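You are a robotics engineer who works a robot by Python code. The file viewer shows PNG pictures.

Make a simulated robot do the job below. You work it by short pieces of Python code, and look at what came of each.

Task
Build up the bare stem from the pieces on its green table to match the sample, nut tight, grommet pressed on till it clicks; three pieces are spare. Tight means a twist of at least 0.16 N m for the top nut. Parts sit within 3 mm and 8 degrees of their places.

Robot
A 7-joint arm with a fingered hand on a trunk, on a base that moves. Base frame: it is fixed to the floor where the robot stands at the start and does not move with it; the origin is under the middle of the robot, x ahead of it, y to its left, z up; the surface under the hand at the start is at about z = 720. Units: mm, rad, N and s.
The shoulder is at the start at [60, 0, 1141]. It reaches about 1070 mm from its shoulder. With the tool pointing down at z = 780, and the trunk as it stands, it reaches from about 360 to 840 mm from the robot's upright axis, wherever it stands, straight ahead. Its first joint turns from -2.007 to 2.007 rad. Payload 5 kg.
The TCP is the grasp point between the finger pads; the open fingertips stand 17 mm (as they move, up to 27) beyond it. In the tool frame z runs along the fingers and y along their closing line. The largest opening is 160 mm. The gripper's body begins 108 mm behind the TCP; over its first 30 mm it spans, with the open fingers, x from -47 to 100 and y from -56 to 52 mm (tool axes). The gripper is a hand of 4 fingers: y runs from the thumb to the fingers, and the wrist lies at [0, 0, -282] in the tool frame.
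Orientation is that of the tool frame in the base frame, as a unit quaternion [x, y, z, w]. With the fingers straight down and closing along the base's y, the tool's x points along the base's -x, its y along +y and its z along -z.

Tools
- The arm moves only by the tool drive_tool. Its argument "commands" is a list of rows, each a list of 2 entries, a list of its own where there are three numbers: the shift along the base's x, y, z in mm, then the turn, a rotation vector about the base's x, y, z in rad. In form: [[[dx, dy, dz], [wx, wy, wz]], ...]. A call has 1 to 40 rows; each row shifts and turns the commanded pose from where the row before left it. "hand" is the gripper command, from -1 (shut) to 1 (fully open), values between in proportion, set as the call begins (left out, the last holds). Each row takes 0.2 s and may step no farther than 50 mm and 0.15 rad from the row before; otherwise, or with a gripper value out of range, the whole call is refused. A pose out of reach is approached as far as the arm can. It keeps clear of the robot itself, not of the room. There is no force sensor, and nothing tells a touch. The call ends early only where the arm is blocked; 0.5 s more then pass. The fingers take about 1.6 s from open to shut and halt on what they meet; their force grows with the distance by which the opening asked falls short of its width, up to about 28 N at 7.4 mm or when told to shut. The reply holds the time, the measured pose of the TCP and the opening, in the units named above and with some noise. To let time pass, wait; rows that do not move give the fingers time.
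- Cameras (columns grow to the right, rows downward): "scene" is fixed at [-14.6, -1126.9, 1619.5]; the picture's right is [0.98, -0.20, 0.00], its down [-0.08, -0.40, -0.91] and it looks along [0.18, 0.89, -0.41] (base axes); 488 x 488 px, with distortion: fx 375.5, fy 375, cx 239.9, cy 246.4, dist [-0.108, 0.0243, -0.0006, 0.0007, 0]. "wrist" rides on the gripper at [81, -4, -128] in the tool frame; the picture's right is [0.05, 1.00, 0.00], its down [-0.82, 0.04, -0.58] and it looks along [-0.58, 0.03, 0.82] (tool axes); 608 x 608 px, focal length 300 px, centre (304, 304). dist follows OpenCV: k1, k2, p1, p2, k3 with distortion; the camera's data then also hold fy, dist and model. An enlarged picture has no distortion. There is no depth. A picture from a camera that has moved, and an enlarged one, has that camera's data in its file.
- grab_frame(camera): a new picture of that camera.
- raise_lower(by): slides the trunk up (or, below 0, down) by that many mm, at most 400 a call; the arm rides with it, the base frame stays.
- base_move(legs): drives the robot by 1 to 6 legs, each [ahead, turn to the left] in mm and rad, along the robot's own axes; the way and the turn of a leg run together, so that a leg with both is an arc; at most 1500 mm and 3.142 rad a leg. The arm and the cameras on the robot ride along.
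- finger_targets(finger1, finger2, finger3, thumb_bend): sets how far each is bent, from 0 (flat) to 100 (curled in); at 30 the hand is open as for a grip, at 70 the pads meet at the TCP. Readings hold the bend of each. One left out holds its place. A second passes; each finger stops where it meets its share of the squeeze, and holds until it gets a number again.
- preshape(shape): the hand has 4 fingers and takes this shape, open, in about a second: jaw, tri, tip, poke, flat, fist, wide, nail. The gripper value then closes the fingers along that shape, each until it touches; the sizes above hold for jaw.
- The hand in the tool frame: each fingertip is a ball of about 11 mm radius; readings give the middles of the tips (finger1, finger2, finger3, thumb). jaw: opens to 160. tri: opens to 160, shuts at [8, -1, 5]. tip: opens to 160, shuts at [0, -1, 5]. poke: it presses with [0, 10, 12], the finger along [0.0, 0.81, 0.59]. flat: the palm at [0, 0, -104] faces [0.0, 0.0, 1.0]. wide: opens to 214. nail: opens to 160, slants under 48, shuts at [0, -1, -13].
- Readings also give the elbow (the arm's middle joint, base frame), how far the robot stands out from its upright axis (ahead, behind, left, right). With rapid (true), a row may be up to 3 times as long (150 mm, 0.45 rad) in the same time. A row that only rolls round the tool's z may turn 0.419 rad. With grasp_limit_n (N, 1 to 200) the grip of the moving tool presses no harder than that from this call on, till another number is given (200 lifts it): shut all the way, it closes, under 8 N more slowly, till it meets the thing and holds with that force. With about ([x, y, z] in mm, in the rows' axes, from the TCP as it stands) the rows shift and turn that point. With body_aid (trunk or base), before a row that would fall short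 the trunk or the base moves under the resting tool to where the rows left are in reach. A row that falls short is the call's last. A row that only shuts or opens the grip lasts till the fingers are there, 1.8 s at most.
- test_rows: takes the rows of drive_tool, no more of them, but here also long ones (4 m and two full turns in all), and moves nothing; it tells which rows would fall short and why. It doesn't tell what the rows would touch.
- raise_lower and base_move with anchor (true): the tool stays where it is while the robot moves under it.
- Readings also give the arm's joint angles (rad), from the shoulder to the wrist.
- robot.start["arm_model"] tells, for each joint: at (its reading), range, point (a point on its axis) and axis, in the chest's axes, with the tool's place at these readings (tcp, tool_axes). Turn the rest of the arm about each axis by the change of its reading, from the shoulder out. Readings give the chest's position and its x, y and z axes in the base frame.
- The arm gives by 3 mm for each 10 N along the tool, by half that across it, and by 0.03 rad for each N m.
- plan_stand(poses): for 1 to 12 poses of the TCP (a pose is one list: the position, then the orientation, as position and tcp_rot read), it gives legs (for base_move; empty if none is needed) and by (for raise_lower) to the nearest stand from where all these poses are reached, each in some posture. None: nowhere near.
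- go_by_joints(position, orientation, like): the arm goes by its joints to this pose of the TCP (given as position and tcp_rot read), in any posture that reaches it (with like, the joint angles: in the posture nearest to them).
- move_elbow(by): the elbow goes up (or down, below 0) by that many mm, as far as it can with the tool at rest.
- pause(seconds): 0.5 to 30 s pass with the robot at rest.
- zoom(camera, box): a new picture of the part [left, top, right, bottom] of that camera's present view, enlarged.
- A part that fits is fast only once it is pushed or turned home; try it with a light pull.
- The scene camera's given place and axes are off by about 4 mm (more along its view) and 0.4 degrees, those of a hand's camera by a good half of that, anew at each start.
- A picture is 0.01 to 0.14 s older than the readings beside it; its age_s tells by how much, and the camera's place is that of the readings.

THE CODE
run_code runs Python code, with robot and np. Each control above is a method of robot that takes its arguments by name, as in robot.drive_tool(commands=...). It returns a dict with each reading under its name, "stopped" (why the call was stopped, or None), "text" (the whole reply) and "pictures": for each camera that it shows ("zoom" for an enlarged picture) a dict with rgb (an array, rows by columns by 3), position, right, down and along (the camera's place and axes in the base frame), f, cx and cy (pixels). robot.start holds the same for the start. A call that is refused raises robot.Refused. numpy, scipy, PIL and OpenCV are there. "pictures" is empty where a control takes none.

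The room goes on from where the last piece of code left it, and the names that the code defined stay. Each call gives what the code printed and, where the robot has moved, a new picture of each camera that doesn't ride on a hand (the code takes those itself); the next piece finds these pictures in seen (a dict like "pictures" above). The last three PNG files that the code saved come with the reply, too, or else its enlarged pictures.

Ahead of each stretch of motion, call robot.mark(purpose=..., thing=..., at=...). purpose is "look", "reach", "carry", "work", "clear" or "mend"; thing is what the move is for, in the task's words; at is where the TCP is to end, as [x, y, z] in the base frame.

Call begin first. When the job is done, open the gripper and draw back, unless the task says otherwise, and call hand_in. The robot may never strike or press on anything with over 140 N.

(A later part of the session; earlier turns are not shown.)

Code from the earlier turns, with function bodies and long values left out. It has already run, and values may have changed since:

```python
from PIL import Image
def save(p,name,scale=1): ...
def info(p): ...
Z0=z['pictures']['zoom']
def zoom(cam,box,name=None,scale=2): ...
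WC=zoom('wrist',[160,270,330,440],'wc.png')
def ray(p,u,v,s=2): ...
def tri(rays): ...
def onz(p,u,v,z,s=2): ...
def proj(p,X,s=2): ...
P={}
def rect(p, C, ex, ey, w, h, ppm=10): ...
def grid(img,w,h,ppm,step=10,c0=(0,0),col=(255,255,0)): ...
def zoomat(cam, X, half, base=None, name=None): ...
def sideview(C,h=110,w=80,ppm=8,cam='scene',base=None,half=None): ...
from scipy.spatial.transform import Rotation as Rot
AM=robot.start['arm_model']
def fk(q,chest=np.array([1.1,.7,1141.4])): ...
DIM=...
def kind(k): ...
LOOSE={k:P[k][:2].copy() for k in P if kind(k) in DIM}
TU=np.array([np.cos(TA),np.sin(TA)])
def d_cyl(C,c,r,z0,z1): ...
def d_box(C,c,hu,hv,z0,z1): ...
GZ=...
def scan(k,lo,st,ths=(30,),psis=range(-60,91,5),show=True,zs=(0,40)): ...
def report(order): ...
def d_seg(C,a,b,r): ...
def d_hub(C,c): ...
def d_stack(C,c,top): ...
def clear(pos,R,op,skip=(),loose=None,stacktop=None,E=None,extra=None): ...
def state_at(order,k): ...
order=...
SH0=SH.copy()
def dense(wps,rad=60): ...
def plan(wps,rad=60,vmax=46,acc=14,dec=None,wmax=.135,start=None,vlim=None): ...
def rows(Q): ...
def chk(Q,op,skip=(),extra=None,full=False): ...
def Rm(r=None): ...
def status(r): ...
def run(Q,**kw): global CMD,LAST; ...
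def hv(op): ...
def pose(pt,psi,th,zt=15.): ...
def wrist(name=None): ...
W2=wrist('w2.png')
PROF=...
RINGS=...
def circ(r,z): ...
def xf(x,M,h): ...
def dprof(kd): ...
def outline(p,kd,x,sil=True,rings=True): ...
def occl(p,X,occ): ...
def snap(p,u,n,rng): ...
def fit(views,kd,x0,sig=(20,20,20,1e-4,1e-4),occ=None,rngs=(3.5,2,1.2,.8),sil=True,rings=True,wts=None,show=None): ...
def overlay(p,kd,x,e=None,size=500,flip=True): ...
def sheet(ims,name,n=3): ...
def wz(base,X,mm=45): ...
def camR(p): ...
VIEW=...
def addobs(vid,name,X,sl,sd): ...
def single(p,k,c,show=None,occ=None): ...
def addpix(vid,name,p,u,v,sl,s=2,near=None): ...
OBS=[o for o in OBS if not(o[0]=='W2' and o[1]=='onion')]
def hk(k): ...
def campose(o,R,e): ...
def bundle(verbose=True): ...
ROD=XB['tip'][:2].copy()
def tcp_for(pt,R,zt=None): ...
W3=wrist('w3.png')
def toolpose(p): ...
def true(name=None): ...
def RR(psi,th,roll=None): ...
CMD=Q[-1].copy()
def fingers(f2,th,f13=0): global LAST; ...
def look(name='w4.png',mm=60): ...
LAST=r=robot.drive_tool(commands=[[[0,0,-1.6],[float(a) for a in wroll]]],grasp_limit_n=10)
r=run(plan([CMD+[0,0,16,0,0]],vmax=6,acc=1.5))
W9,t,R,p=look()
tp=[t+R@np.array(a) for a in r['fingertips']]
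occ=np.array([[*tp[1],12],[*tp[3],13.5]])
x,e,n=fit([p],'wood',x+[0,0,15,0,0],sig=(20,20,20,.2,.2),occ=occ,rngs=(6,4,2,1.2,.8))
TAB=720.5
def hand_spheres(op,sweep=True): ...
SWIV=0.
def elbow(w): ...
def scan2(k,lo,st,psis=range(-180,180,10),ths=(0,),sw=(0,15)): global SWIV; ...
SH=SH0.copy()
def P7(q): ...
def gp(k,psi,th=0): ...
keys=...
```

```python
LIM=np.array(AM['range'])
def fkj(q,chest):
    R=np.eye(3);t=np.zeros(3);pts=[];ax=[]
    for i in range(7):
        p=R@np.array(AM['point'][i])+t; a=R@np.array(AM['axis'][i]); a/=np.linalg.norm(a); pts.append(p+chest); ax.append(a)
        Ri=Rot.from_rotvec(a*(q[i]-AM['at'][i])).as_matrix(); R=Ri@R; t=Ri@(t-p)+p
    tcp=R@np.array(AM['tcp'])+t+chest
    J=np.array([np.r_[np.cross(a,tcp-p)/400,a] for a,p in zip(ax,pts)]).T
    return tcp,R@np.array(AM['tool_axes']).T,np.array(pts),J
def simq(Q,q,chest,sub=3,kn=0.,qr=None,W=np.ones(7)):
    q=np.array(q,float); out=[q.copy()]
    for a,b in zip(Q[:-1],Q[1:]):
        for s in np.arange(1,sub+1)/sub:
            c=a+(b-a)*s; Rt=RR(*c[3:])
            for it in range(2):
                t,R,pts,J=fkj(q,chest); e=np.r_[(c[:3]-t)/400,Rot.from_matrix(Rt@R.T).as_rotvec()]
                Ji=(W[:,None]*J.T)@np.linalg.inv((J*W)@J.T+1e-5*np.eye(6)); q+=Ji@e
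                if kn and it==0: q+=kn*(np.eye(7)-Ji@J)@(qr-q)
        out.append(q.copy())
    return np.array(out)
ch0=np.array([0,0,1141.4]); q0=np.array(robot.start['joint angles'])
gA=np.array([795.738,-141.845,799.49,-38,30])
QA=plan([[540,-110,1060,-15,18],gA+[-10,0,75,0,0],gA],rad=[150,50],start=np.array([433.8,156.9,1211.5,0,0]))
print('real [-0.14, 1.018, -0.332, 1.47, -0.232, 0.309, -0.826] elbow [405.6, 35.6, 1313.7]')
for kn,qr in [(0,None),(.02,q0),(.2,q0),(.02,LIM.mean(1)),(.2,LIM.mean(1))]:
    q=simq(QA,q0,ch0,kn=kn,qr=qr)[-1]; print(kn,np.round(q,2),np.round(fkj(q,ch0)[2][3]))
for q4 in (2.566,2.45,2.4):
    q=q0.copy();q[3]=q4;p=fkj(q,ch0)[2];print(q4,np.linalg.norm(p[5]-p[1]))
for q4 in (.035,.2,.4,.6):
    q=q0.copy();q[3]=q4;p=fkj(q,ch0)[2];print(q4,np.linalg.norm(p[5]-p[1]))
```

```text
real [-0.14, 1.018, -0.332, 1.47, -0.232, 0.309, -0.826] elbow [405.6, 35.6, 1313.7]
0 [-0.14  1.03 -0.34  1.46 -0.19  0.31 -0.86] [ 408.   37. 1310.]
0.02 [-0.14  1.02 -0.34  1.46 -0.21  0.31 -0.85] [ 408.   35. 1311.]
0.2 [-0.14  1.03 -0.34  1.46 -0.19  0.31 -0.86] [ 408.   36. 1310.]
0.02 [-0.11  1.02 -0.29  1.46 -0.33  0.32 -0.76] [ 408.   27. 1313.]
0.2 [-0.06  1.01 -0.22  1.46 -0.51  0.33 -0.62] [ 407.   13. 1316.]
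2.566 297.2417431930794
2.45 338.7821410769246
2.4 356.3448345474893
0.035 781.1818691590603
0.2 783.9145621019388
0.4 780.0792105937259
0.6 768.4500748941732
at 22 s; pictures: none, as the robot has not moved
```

```python
SH=SH0+[160,0,150]
order=['wood3','brassC','onion','red2','brassA','white2','cone','wood2','bell','blue','brassD','spool1','wood1','brassB','white1','red1','spool2','nut','grommet']
for i,k in enumerate(order):
    lo,st=state_at(order,k); res=scan2(k,lo,st,psis=range(-110,121,10),sw=(0,12))
    print(i+1,k,' '.join('%d:%d%s'%(b,a,d[:5]) for a,b,c,d in sorted(res,key=lambda x:x[1]) if a>3))
```

```text
1 wood3 -100:12lid/2 -90:22green -80:6green 60:4onion
2 brassC 80:15red1/ 90:31red1/ 100:24block 110:15block 120:7block
3 onion -110:10spool -30:6bell/ -20:5lug/4 50:19spool 60:4spool
4 red2 -80:13case/ -70:30brass -60:36brass -50:30case/ -40:20case/ -30:11case/ -20:4case/
5 brassA -30:5nut/5 -20:19nut/5 -10:32blue/ 0:35block 10:30block 20:24hub/1 30:16hub/1 40:14hub/1 50:17hub/1 60:25hub/1 70:22nut/1 80:12nut/1
6 white2 -110:27case/ -100:30brass -90:24brass -80:19brass -70:15brass -60:7bell/ 0:19bell/ 10:32spool 20:16spool
7 cone 10:8brass
8 wood2 -90:13spool -80:22rack/ -70:23white -60:21rack/ -50:23rack/ -40:27wood1 -30:10wood1
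9 bell -70:18green -60:26spool -50:22white -40:11white -30:4white -10:5white 0:5white 30:4block 40:7hub/1 60:6block 70:8hub/2 80:21hub/2 90:36lug/4 100:45spool 110:39white 120:32white
10 blue -60:6lug/5 -50:19lug/5 -40:23red1/ -30:15red1/ -20:7red1/ 50:6red1/ 60:14red1/ 70:22red1/ 80:26block 90:27block 100:31block 110:38block 120:39red1/
11 brassD -100:18case/ -90:36case/ -80:56case/ -70:75case/ -60:77spool -50:61spool -40:45spool -30:29spool -20:12spool 50:9spool 60:26spool 70:42spool 80:58spool 90:74spool 100:81case/ 110:72case/ 120:56case/
12 spool1 -110:66stack -100:67stack -90:73stack -80:71lug/4 -70:55lug/4 -60:38lug/4 -50:23lug/4 -40:16lug/1 -30:5block -20:8block -10:14block 10:14block 20:34red1/ 30:31red1/ 40:29red1/ 50:38red1/ 60:55red1/ 70:76red1/ 80:95red1/ 90:111red1/ 100:104lug/1 110:96lug/1 120:89lug/1
13 wood1 -90:4board -80:17rack/ -70:12samp/ -60:12board
14 brassB 0:10sign/ 10:13samp/ 20:13samp/ 30:13samp/ 40:13samp/ 50:14samp/ 60:7sbloc
15 white1 -110:11green -100:25spool -90:16spool -80:22spool -70:33rod/a -60:33rod/a -50:32stack -40:19light -30:6light 120:17lug/5
16 red1 -20:15block -10:31block 0:45stack 10:46stack 20:46stack 30:46stack 40:46stack 50:46block 60:38block 70:32block 80:25hub/1 90:19hub/1 100:17hub/1 110:19hub/1 120:23block
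17 spool2 -20:7rack/ -10:20green 0:28green 10:36green 20:44green 30:50black 40:53black 50:55rod/a 60:55rod/a 70:50rack/ 80:40green 90:25green 100:9green
18 nut -30:9sbloc -20:28sbloc -10:24hub/1 0:25hub/1 10:29hub/1 20:37block 30:40block 40:47block 50:55block 60:45stack 70:34stack 80:26stack 90:24stack 100:27stack 110:35stack 120:33lug/4
19 grommet 40:6sbloc 50:13samp/ 60:14samp/ 70:14samp/ 80:15samp/ 90:7block
at 22 s; pictures: none, as the robot has not moved
```

```python
SH=SH0.copy(); CHEST=np.array([0,0,LAST['chest position'][2]])
def chk(Q,op,skip=(),extra=None,full=False,q=None,quiet=False,sweep=False):
    qs=simq(Q,LAST['joint angles'] if q is None else q,CHEST,sub=2)
    global hand_spheres
    hs=hand_spheres; hand_spheres=lambda o:hs(o,sweep)
    try: cs=[clear(c[:3],RR(*c[3:]),op,skip=skip,extra=extra,E=fkj(qq,CHEST)[2][3]) for c,qq in zip(Q,qs)]
    finally: hand_spheres=hs
    i=min(range(len(cs)),key=lambda i:cs[i][0]); m=np.minimum(qs-LIM[:,0],LIM[:,1]-qs).min(0)
    if not quiet:
        if full: print([(int(c[0]),c[1]) for c in cs])
        print('rows',len(Q)-1,'min clearance',cs[i],'at row',i,'| limit margins',np.round(m,2),'min|q6|',round(abs(qs[:,5]).min(),2),'max dq',round(abs(np.diff(qs,axis=0)).max(),2),'q end',np.round(qs[-1],2))
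    return cs,qs
h=pose([*LOOSE['wood3'],TAB+70],-88,0)
Q=plan([CMD+[0,0,35,0,-4],h],rad=25); chk(Q,72,skip=('wood3',),full=True); print(robot.test_rows(commands=rows(Q))['text'])
```

```text
[(23, 'red2/10'), (26, 'red2/10'), (31, 'green/18'), (32, 'green/18'), (33, 'green/18'), (37, 'green/18'), (41, 'green/18'), (44, 'green/18'), (49, 'green/18'), (51, 'lid/27'), (42, 'lid/27'), (36, 'lid/27'), (34, 'lid/27')]
rows 12 min clearance (23.2, 'red2/10') at row 0 | limit margins [1.83 1.39 2.24 0.68 2.61 1.52 2.12] min|q6| 0.26 max dq 0.15 q end [ 0.12  1.31 -0.24  0.71 -0.12  1.35 -0.71]
every row is in reach
fingertips at the last pose, as now bent (base frame): [[927.0, -119.0, 814.0], [836.0, -153.0, 788.0], [924.0, -180.0, 809.0], [761.0, -155.0, 791.0]]
at 22 s; pictures: scene
```

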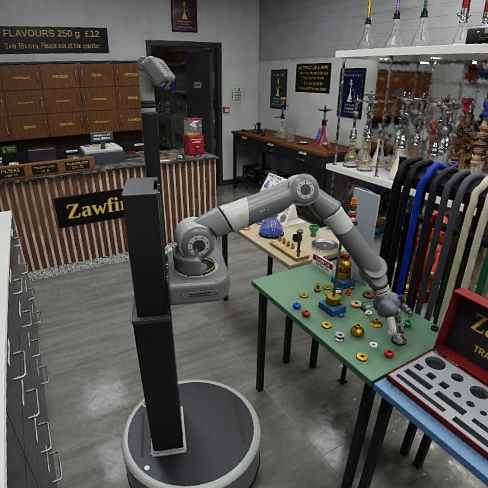

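```python
print('lid corner',tri([ray(W2,388,460,1.5),ray(W3,375,546,1.5)]),tri([ray(W2,466,474,1.5),ray(W3,463,551,1.5)]))
def vline(a,b):
    (o1,d1),(o2,d2)=a,b; s=np.linalg.solve(np.stack([d1[:2],-d2[:2]],1),(o2-o1)[:2]); return np.round(o1+d1*s[0]),np.round(o2+d2*s[1])
print('blue hose',vline(ray(Z0,706,500),ray(WC,1093,600)),vline(ray(Z0,785,100),ray(WC,1120,1000)))
print('cream hose',vline(ray(Z0,925,560),ray(WC,480,700)),'behind table edge',(np.array([1046,-188])@TU))
x=vline(ray(Z0,706,500),ray(WC,1093,600))[0]; print(x[:2]@TU, np.array([1060,150])@TU-40)
```

```text
lid corner (array([ 873.75721634, -254.54143053,  749.98116044]), [0.2, 0.2]) (array([ 934.19804711, -235.12282306,  742.59125841]), [0.6, 0.6])
blue hose (array([1043.,  219.,  673.]), array([1043.,  219.,  638.])) (array([1043.,  224., 1101.]), array([1043.,  224.,  848.]))
cream hose (array([1062.,  -47.,  772.]), array([1062.,  -47.,  695.])) behind table edge 940.191899050339
1060.396872582391 1015.7375914730906
at 22 s; pictures: none, as the robot has not moved
```

```python
robot.mark(purpose='mend',thing='first dark wood disc',at=[float(a) for a in h[:3]])
r=run(Q,hand=hv(72)); print(r['shape'],r['bend'])
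LAST=r=robot.base_move(legs=[[160,0]],anchor=True); status(r); print(r['robot x, y, heading'],r['chest position'])
if not r['stopped']:
    LAST=r=robot.raise_lower(by=150,anchor=True); status(r); print(r['robot x, y, heading'],r['chest position'],r['chest axes'])
W10,t,R=true('w4.png')
```

```text
t 25.5 stop None pos [799.4, -154.1, 795.7] err [-0.4 -0.3  0. ] rot err [ 0.0028  0.0029 -0.001 ] grip 71.4 tips [0.1, 46.7, 6.5] [-0.2, -49.5, 4.0] q [0.113, 1.306, -0.264, 0.714, -0.103, 1.356, -0.719] elbow [440.1, -53.4, 1205.4] chest z 1139.6
tip [0.0, 52.0, 2.0, 52.0]
t 29.2 stop None pos [798.9, -154.4, 796.0] err [-0.9 -0.6  0.3] rot err [ 0.0014  0.0014 -0.001 ] grip 71.4 tips [0.1, 46.7, 6.5] [-0.2, -49.5, 4.0] q [0.094, 0.89, -0.23, 1.588, 0.07, 0.812, -0.705] elbow [545.5, -40.4, 1356.9] chest z 1141.5
[160.5, 0.3, 0.001] [160.3, 0.4, 1141.5]
t 31.9 stop None pos [798.7, -153.1, 794.7] err [-1.1  0.7 -1. ] rot err [ 0.0028  0.0029 -0.001 ] grip 71.4 tips [0.1, 46.7, 6.5] [-0.2, -49.5, 4.0] q [0.14, 1.192, -0.171, 1.447, 0.159, 0.616, -0.672] elbow [590.1, -57.5, 1397.8] chest z 1290.2
[160.4, 0.3, 0.001] [159.8, 1.0, 1290.2] [[1.0, 0.0, -0.0001], [0.0, 1.0, 0.0], [0.0001, 0.0, 1.0]]
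cam tcp [ 799.9 -154.5  795.6] err [ 0.1 -0.7 -0.1] rot [0.0001 0.0019 0.0011]
at 32 s; pictures: scene, w4.png
```

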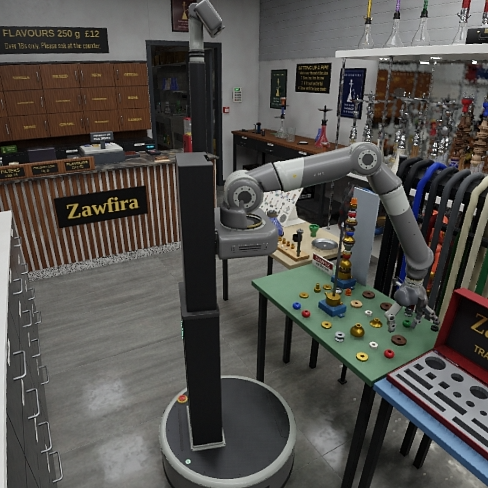

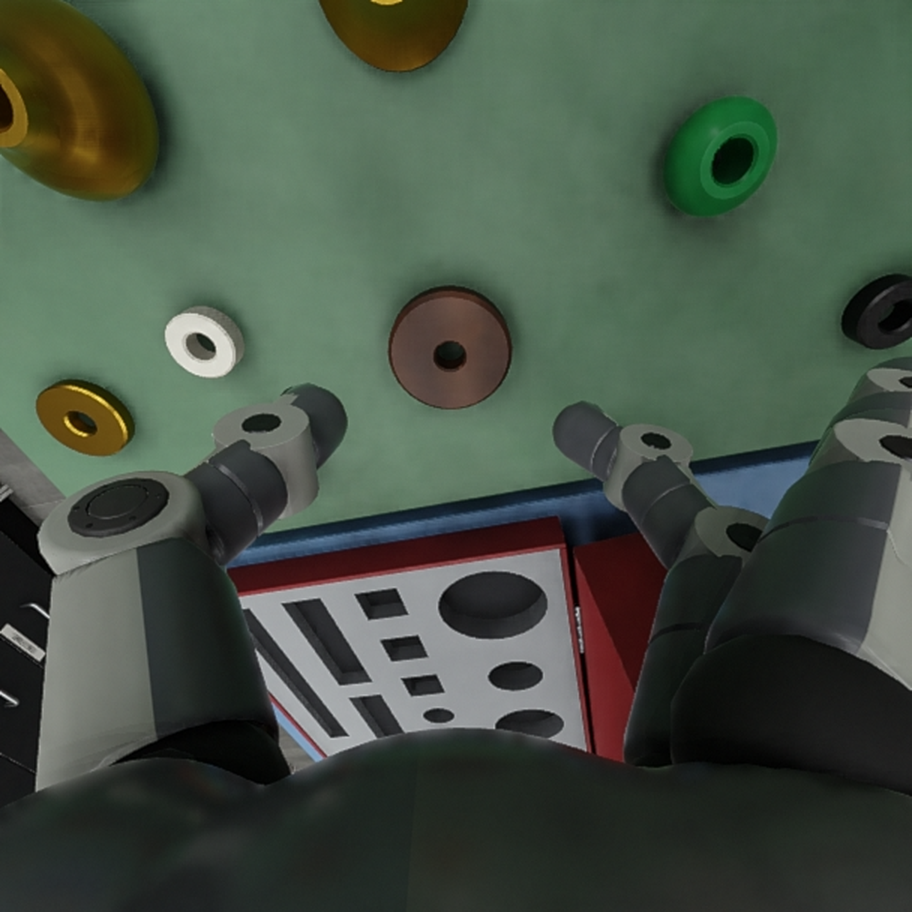

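```python
CHEST=np.array([160.2,0.4,1290.6]); SH=CHEST+[60,0,0]
OBS=[o for o in OBS if not(o[1]=='wood3' and o[0]=='W3')]
OBS=[(o[0],'wood9' if o[1]=='wood3' else o[1])+o[2:] for o in OBS]; P['wood9']=P['wood3'].copy()
def survey(vid,W,names,show=None):
    VIEW[vid]=(np.array(W['position'],float),camR(W))
    for k in names:
        c=np.r_[LOOSE[k],TAB]; p=wz(W,c+[0,0,DIM[kind(k)][1]/2],45); X,e,n,sil=single(p,k,c,show=show); print(k,np.round(X,1),e,n)
        if n>(90 if sil else 25) and e<.3: addobs(vid,k,X,.25,1e3)
show=[]; survey('W10',W10,['wood3','white2','brassD','green'],show); sheet(show,'fit.png',4)
ew,es,tz,ev,XB=bundle()
```

```text
wood3 [ 797.2 -153.4  726.8] 0.09 139
white2 [ 685.5 -159.9  726. ] 0.11 140
brassD [ 615.2 -207.2  725. ] 0.11 140
green [885.1 -71.7 733. ] 0.28 140
wrist [ 6.391e-01  3.992e-01 -2.596e-01  1.100e-03 -1.800e-03 -3.000e-04] sd [0.8682 1.0218 0.8431 0.0016 0.0017 0.0018]
scene [-2.1221e+00 -2.7457e+00 -7.4118e+00 -8.0000e-04  9.0000e-04 -3.1000e-03]
table 720.6 sd 1.23 cost 16.8
{'W0': [-0.23, 0.034, 0.026, 0.001, -0.0, -0.0], 'W2': [0.3, 0.256, -0.252, -0.0, 0.0, -0.0], 'W3': [-0.063, -0.187, -0.098, 0.0, -0.0, 0.0], 'W10': [0.069, -0.055, 0.3, -0.0, -0.0, 0.001]}
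{'bell': [769.7, -32.1, 742.5], 'blue': [489.9, 145.0, 732.8], 'brassA': [554.6, 231.5, 725.2], 'brassB': [688.2, 278.4, 725.1], 'brassC': [565.3, -0.7, 725.1], 'brassD': [615.1, -207.2, 725.1], 'cone': [703.1, 203.5, 756.6], 'green': [885.7, -72.0, 732.6], 'grommet': [760.4, 206.6, 732.1], 'light': [753.7, 112.2, 727.0], 'nut': [631.5, 261.4, 740.6], 'onion': [661.4, -76.4, 764.6], 'red1': [508.0, 80.4, 732.8], 'red2': [713.1, -221.9, 732.5], 'samp': [782.2, 303.0, 1148.2], 'spool1': [581.5, -89.5, 731.7], 'spool2': [942.2, 0.6, 731.6], 'tip': [635.7, 103.6, 1120.0], 'white1': [773.4, 37.5, 726.5], 'white2': [686.4, -159.5, 726.9], 'wood1': [847.7, 172.7, 727.0], 'wood2': [876.5, 65.3, 726.9], 'wood3': [797.5, -153.5, 726.9], 'wood9': [802.4, -148.8, 727.0]}
big [('S', 'green', 2.2)]
at 32 s; pictures: fit.png
```

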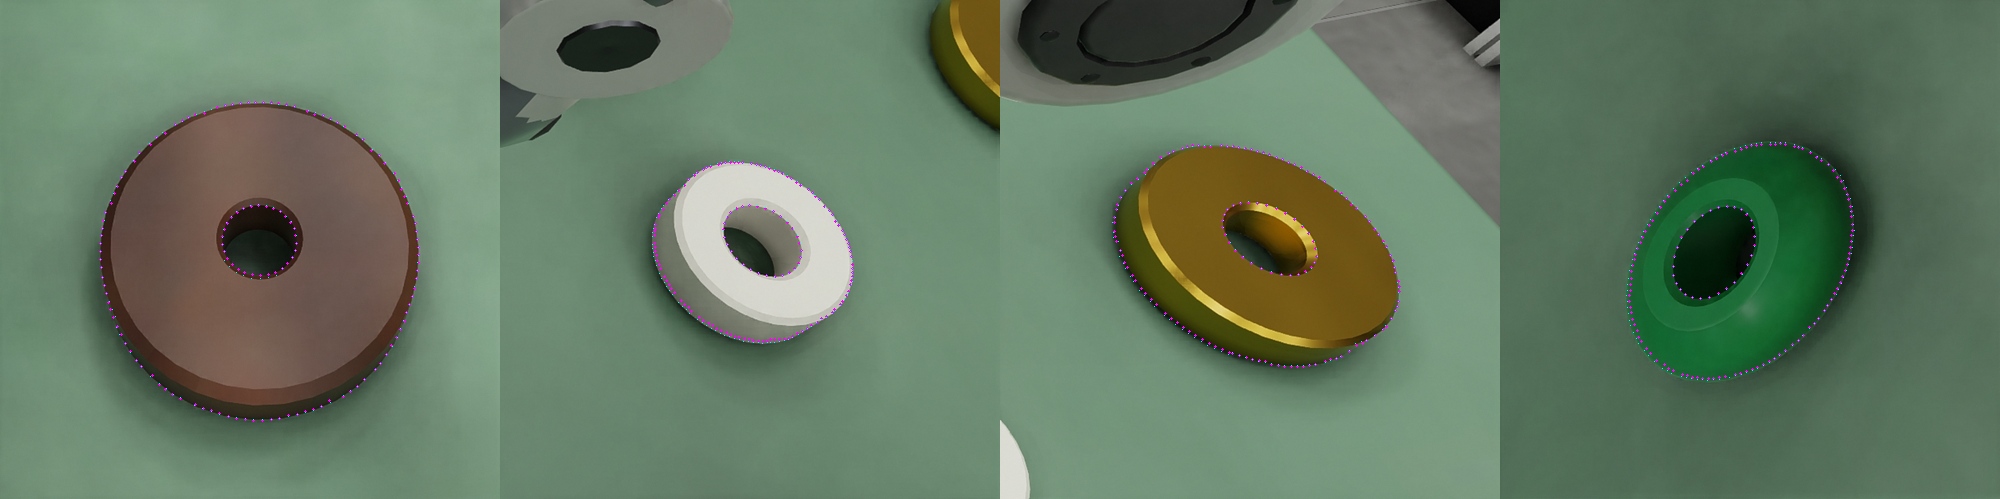

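```python
for k in XB:
    if k in LOOSE: LOOSE[k]=XB[k][:2].copy()
ROD=XB['tip'][:2].copy(); TIPZ=XB['tip'][2]; SAMP=XB['samp'].copy()
PROF['brass']=[(20,0),(21,1),(21,7.5),(20,8.5)]; DIM['brass']=(42,8.5); RINGS['brass']=[(7.5,8.5)]
g=pose([*(LOOSE['wood3']+[0.2,-0.2]),TAB+12.3],-88,0); print(g)
robot.mark(purpose='reach',thing='first dark wood disc',at=[float(a) for a in g[:3]])
r=run(plan([g+[0,0,25,0,0],g],rad=15,vmax=22,acc=10,dec=4),grasp_limit_n=10)
W,t,R,p=look()
def held(p,kd,x0,t,R,free=True,show=None,views=None):
    tp=[t+R@np.array(a) for a in LAST['fingertips']];occ=np.array([[*tp[1],12],[*tp[3],14]])
    x,e,n=fit(views or [p],kd,x0,sig=(20,20,20)+((.2,.2) if free else (1e-4,1e-4)),occ=occ,rngs=(6,4,2,1.2,.8),show=show)
    print(kd,np.round(x[:3],1),'tilt deg',np.round(np.degrees(x[3:]),1),e,n,'tips over its bottom',np.round([tp[1][2]-x[2],tp[3][2]-x[2]],1),'centre in tool',np.round(R.T@(x[:3]+[0,0,DIM[kd][1]/2]-t),1)); return x
x=held(p,'wood',np.r_[LOOSE['wood3'],TAB],t,R,False)
```

```text
[ 798.65932665 -153.66293714  738.          -88.            0.        ]
t 33.6 stop None pos [797.8, -152.9, 738.4] err [-0.9  0.8  0.4] rot err [ 0.0014  0.0014 -0.001 ] grip 71.1 tips [0.3, 45.9, 6.7] [-0.2, -49.5, 4.0] q [0.154, 1.316, -0.154, 1.36, 0.173, 0.569, -0.656] elbow [598.8, -65.9, 1351.1] chest z 1290.3
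cam tcp [ 797.2 -153.4  738.5] err [-1.4  0.3  0.5] rot [-0.0012 -0.     -0.0012]
wood [ 795.6 -152.9  719.1] tilt deg [ 0. -0.] 0.1 140 tips over its bottom [12.7 15.4] centre in tool [ 0.5 -1.6 13.1]
at 34 s; pictures: scene, w4.png
```

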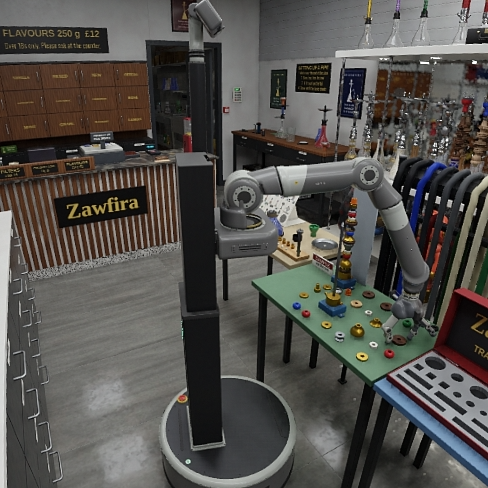

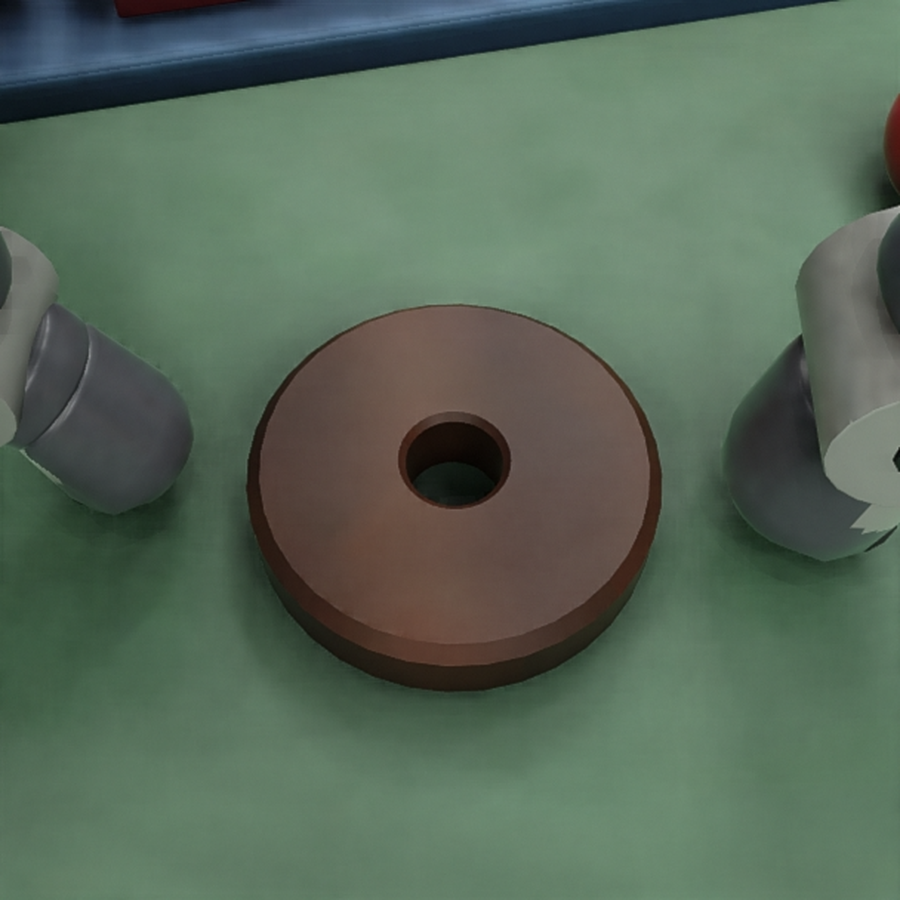

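```python
r=run(np.array([CMD,CMD+[0,0,-2,0,0]]))
W,t,R,p=look(); x=held(p,'wood',x,t,R,False)
```

```text
t 34.2 stop None pos [797.9, -152.9, 737.9] err [-0.8  0.8  1.9] rot err [ 0.0014 -0.0014 -0.001 ] grip 71.1 tips [0.3, 45.9, 6.7] [-0.2, -49.5, 4.0] q [0.155, 1.316, -0.15, 1.361, 0.175, 0.562, -0.656] elbow [598.8, -65.9, 1351.1] chest z 1290.3
cam tcp [ 798.1 -153.3  738.4] err [-0.6  0.4  2.4] rot [-0.0003 -0.0028 -0.0021]
wood [ 796.3 -152.8  719.6] tilt deg [0. 0.] 0.11 140 tips over its bottom [12.2 14.7] centre in tool [ 0.6 -1.8 12.5]
at 34 s; pictures: scene, w4.png
```

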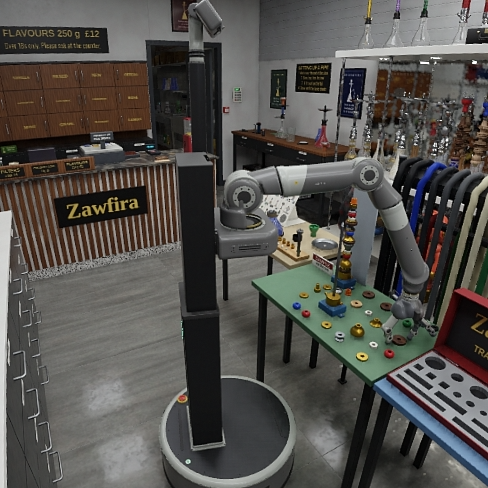

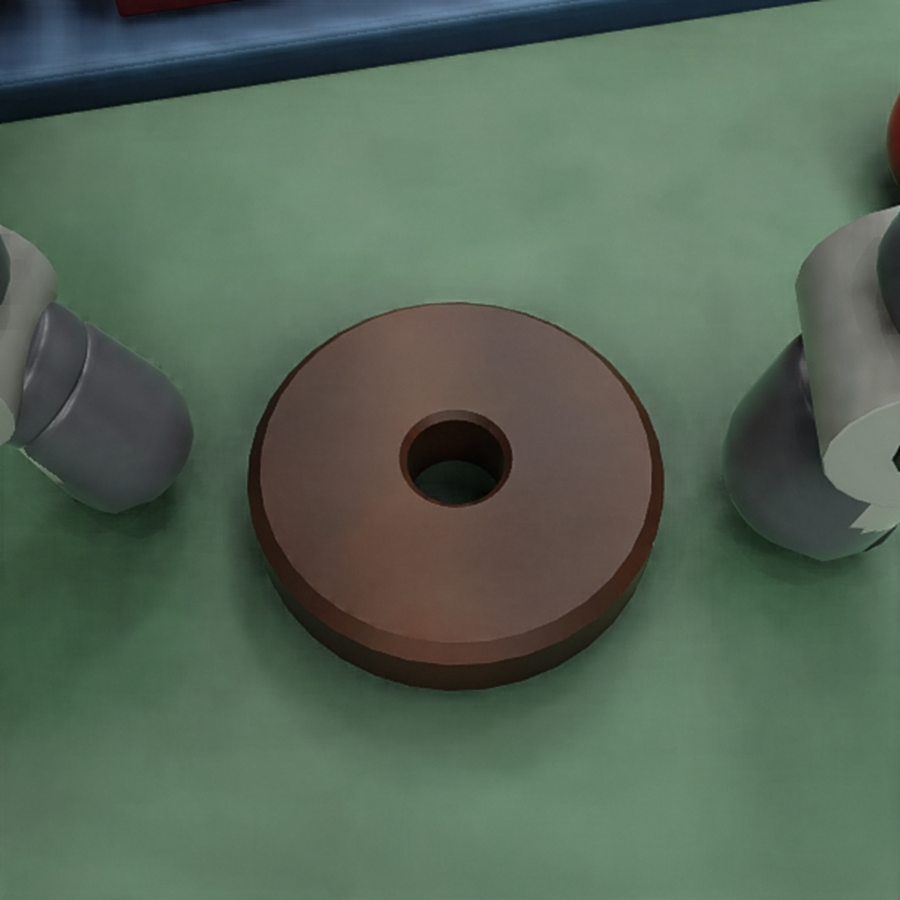

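```python
c1=CMD+[0,0,1.4,0,0]
r=run(np.array([CMD,c1,c1,c1,c1,c1]),hand=hv(48),grasp_limit_n=10); print(r['bend'])
W,t,R,p=look(); x=held(p,'wood',x,t,R)
```

```text
t 35.7 stop None pos [797.0, -153.5, 737.9] err [-1.7  0.2  0.5] rot err [-0.0014  0.0014 -0.001 ] grip 51.1 tips [-0.1, 35.1, 6.3] [0.1, -38.6, 4.2] q [0.154, 1.318, -0.152, 1.36, 0.173, 0.569, -0.656] elbow [598.7, -64.7, 1349.4] chest z 1290.2
[19.0, 59.0, 23.0, 56.0]
cam tcp [ 798.3 -153.6  738.8] err [-0.4  0.   1.4] rot [ 0.0006  0.0019 -0.0015]
wood [ 795.2 -152.7  720.4] tilt deg [ 0.4 -0.2] 0.09 120 tips over its bottom [12.1 14.3] centre in tool [ 1.1 -3.  12.1]
at 36 s; pictures: scene, w4.png
```

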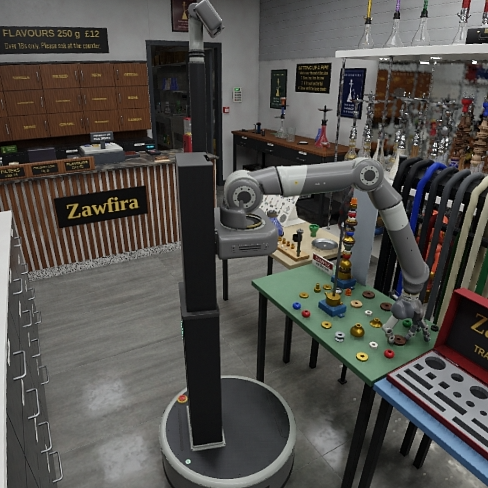

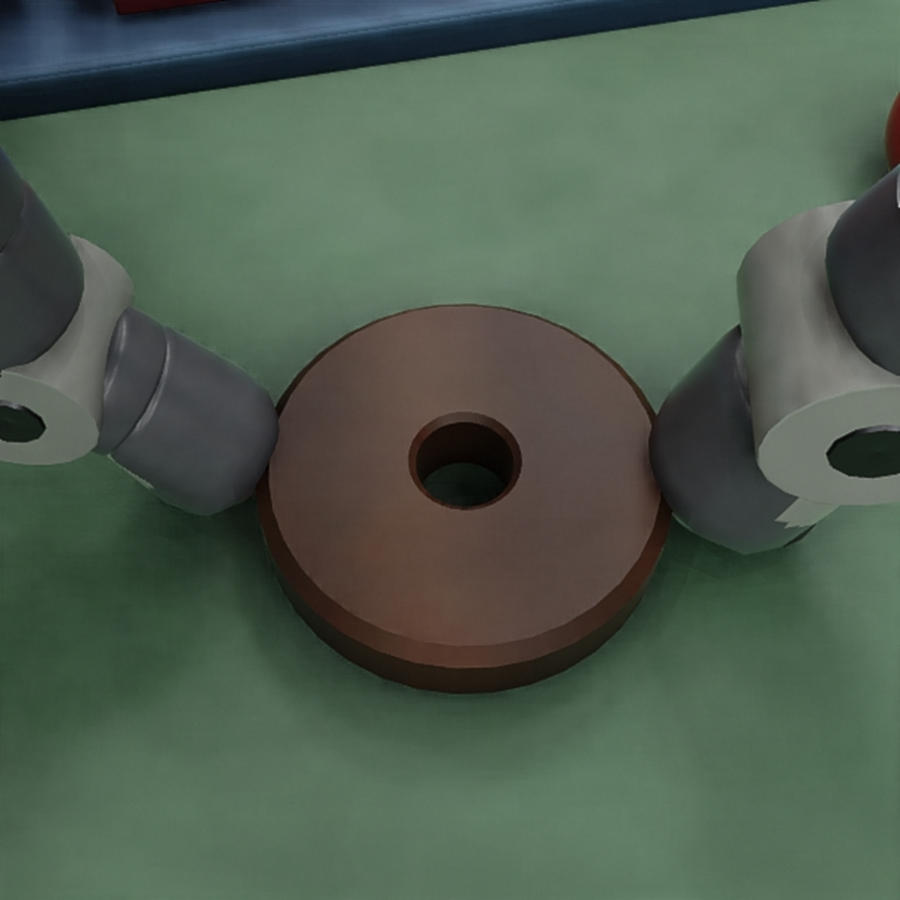

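```python
robot.mark(purpose='carry',thing='first dark wood disc',at=[633,104,806])
r=run(plan([CMD+[0,0,25,0,0]],vmax=8,acc=3)); print(r['bend'])
W,t,R,p=look(); x=held(p,'wood',x+[0,0,25,0,0],t,R)
```

```text
t 37.3 stop None pos [797.5, -152.5, 763.0] err [-1.2  1.2  0.6] rot err [-0.0014  0.0014 -0.001 ] grip 48.5 tips [0.3, 35.2, 5.9] [0.5, -35.8, 4.0] q [0.15, 1.262, -0.157, 1.403, 0.164, 0.585, -0.658] elbow [596.3, -64.6, 1369.6] chest z 1290.2
[2.0, 58.0, 2.0, 58.0]
cam tcp [ 797.5 -153.2  763.5] err [-1.2  0.5  1.1] rot [ 0.0004  0.0026 -0.0015]
wood [ 789.5 -142.6  764.7] tilt deg [-3.3  0.7] 0.32 53 tips over its bottom [-7.1 -5. ] centre in tool [10.8 -7.7 -7.4]
at 37 s; pictures: scene, w4.png
```

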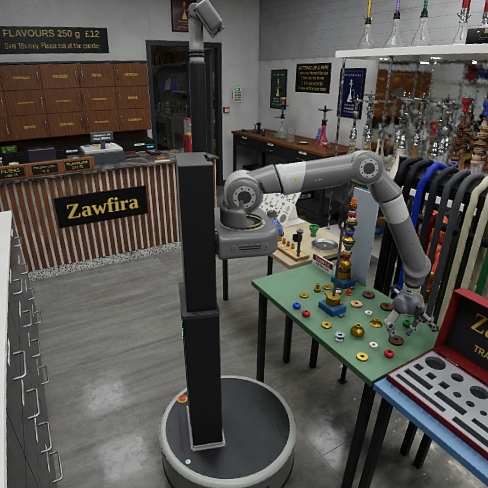

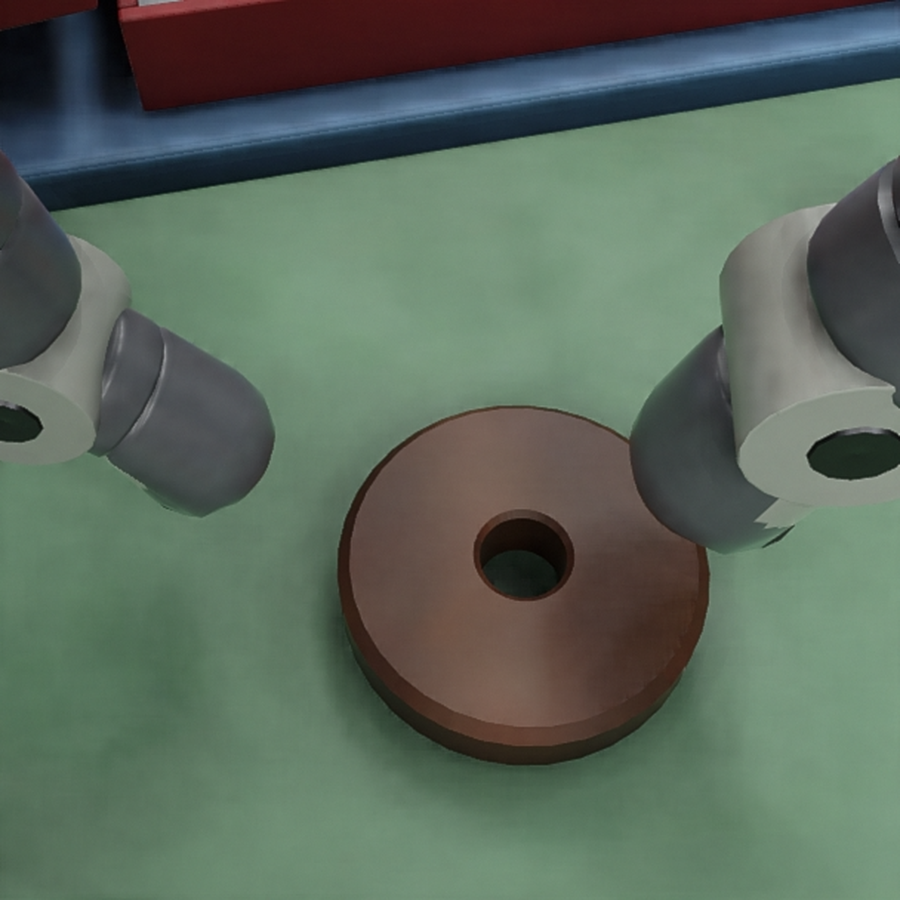

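```python
x,e,n=fit([p],'wood',np.r_[787,-153,TAB],sig=(20,20,.01,1e-4,1e-4),rngs=(6,4,2,1.2,.8)); print(np.round(x,1),e,n); LOOSE['wood3']=x[:2].copy()
robot.mark(purpose='mend',thing='first dark wood disc',at=[float(x[0]+1),float(x[1]),738])
LAST=r=robot.preshape(shape='nail'); status(r); print(r['bend'],r['fingertips'])
c1=CMD.copy(); c1[:2]=x[:2]+[1.5,0]
r=run(np.array([CMD,(CMD+c1)/2,c1,c1,c1,c1,c1]),hand=hv(66),grasp_limit_n=5); print(r['bend'],r['fingertips'])
W,t,R,p=look(mm=70)
H=zoomat('scene',t,22,name='h.png')
```

```text
[ 785.  -151.2  720.5    0.    -0. ] 0.13 134
t 38.2 stop None pos [797.7, -152.6, 762.9] err [-1.   1.1  0.5] rot err [-0.      0.0028 -0.001 ] grip 158.6 tips [-0.4, 87.1, 6.2] [-0.3, -88.5, 5.3] q [0.15, 1.262, -0.157, 1.401, 0.164, 0.586, -0.658] elbow [596.3, -64.6, 1369.6] chest z 1290.2
[2.0, 32.0, 1.0, 32.0] [[29.9, 124.8, -15.1], [-0.4, 87.1, 6.2], [-29.5, 124.9, -15.3], [-0.3, -88.5, 5.3]]
t 39.9 stop None pos [785.3, -151.1, 761.2] err [-1.2  0.1 -1.2] rot err [-0.      0.0028 -0.001 ] grip 73.8 tips [-0.2, 43.9, 1.8] [0.0, -54.2, 3.7] q [0.154, 1.243, -0.148, 1.452, 0.175, 0.546, -0.658] elbow [592.3, -63.5, 1378.3] chest z 1290.2
[2.0, 54.0, 1.0, 50.0] [[29.9, 124.8, -15.1], [-0.2, 43.9, 1.8], [-29.5, 124.9, -15.3], [0.0, -54.2, 3.7]]
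cam tcp [ 785.8 -151.2  762.4] err [-0.7 -0.   0. ] rot [-0.0008  0.0025 -0.0023]
at 40 s; pictures: scene, w4.png, h.png
```

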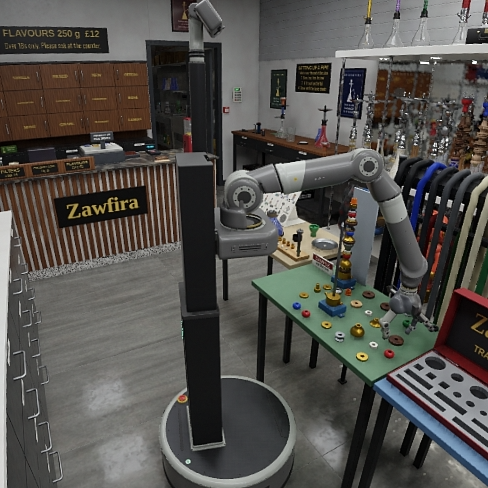

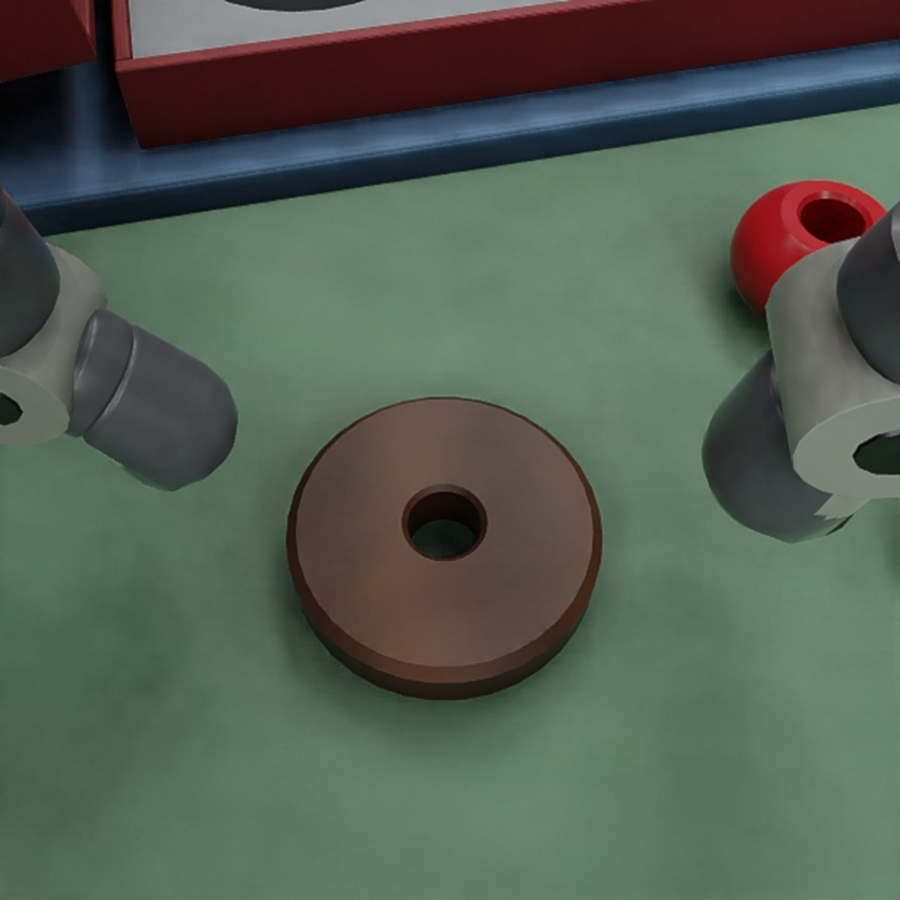

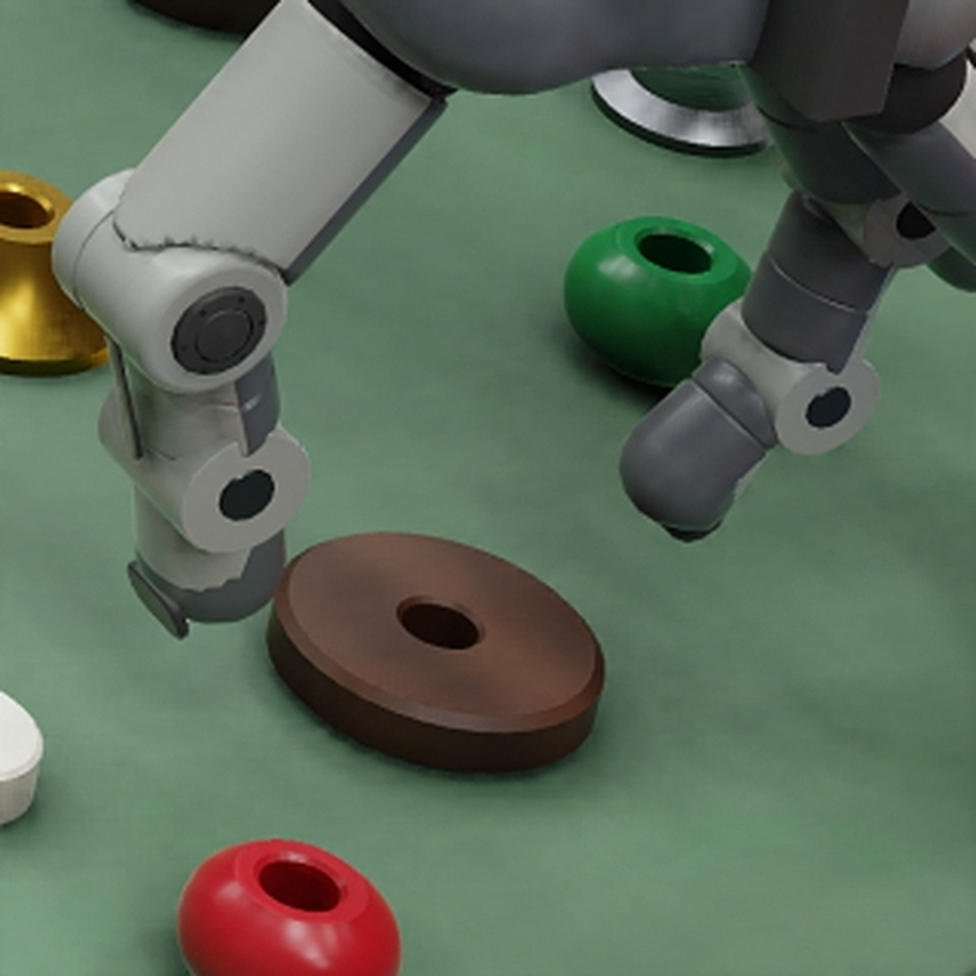

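```python
LAST=r=robot.pause(seconds=0.5); status(r); print(r['bend'],r['fingertips'])
W,t,R,p=look(mm=70)
tp=[t+R@np.array(a) for a in r['fingertips']]
ims=[]
for i in (3,1):
    p=zoomat('scene',tp[i]+[0,0,8],9); ims.append(np.array(Image.fromarray(p['rgb']).resize((750,750),Image.LANCZOS)))
sheet(ims,'h.png',2)
```

```text
t 40.5 stop None pos [785.2, -151.1, 761.2] err [-1.3  0.1 -1.2] rot err [-0.      0.0028 -0.001 ] grip 65.9 tips [0.0, 43.7, 1.7] [0.3, -45.1, -0.2] q [0.154, 1.243, -0.148, 1.452, 0.175, 0.546, -0.658] elbow [592.3, -63.5, 1378.3] chest z 1290.2
[2.0, 55.0, 1.0, 50.0] [[30.3, 123.9, -14.5], [0.0, 43.7, 1.7], [-29.7, 124.8, -16.0], [0.3, -45.1, -0.2]]
cam tcp [ 785.8 -151.2  762.4] err [-0.7 -0.   0. ] rot [-0.0008  0.0025 -0.0023]
at 41 s; pictures: scene, w4.png, h.png
```

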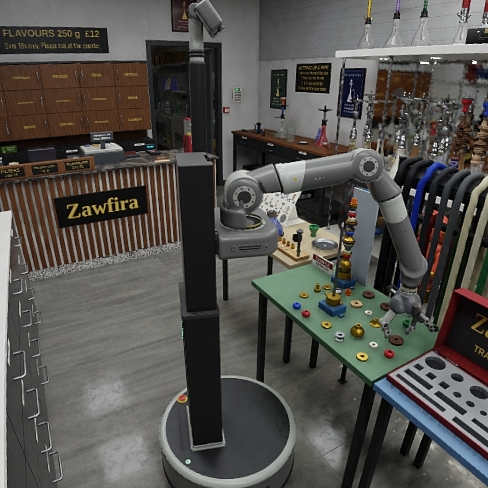

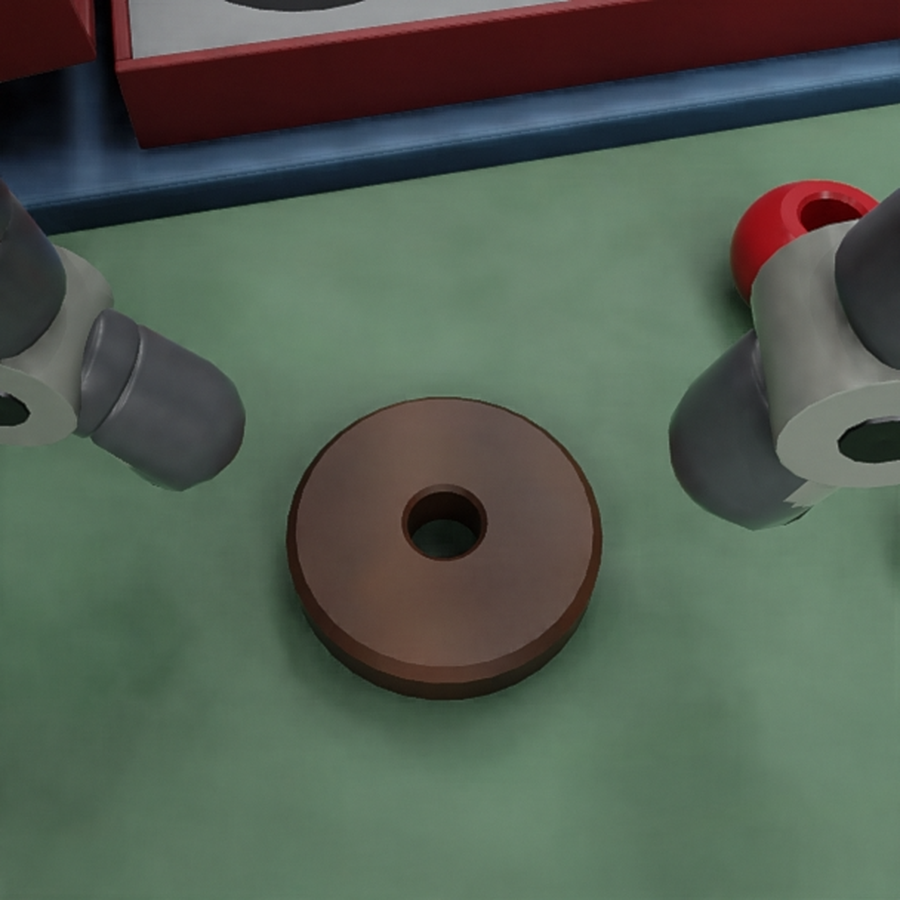

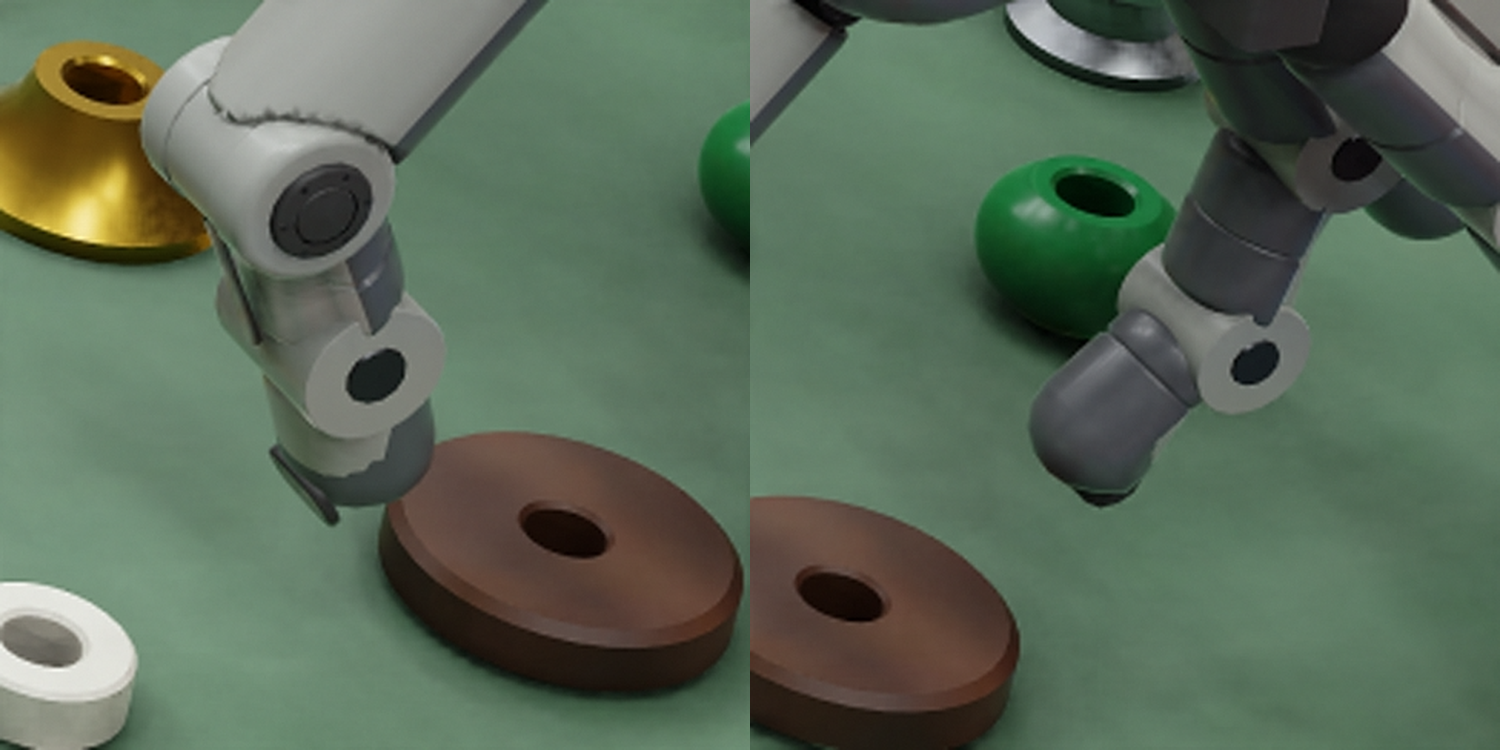

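```python
c1=CMD.copy(); c1[2]=741; c1[:2]=[786.6,-151.4]
Q=plan([c1],vmax=6,acc=2); Q=np.vstack([Q,Q[-1:]])
r=run(Q,hand=hv(61),grasp_limit_n=8); print(r['bend'],r['fingertips'])
W,t,R,p=look(mm=60); x=held(p,'wood',np.r_[LOOSE['wood3'],TAB],t,R,False)
def sidelook(t,R):
    tp=[t+R@np.array(a) for a in LAST['fingertips']]
    p=zoomat('scene',(tp[1]+tp[3])/2+[0,0,8],17); Image.fromarray(p['rgb']).resize((1100,1100),Image.LANCZOS).save('h.png')
sidelook(t,R)
```

```text
t 42.9 stop None pos [786.2, -151.7, 739.8] err [-0.4 -0.3 -1.2] rot err [-0.      0.0028 -0.001 ] grip 60.7 tips [0.0, 41.2, -2.0] [-0.5, -43.3, -4.5] q [0.159, 1.295, -0.143, 1.408, 0.176, 0.536, -0.653] elbow [596.2, -64.3, 1359.0] chest z 1290.2
[1.0, 56.0, 3.0, 42.0] [[29.8, 125.0, -15.6], [0.0, 41.2, -2.0], [-30.0, 121.4, -11.7], [-0.5, -43.3, -4.5]]
cam tcp [ 787.  -151.6  740.6] err [ 0.4 -0.2 -0.4] rot [ 0.0014  0.0026 -0.0021]
wood [ 785.6 -151.5  719.4] tilt deg [0. 0.] 0.1 140 tips over its bottom [23.1 25.8] centre in tool [ 0.2 -1.3 14.9]
at 43 s; pictures: scene, w4.png, h.png
```

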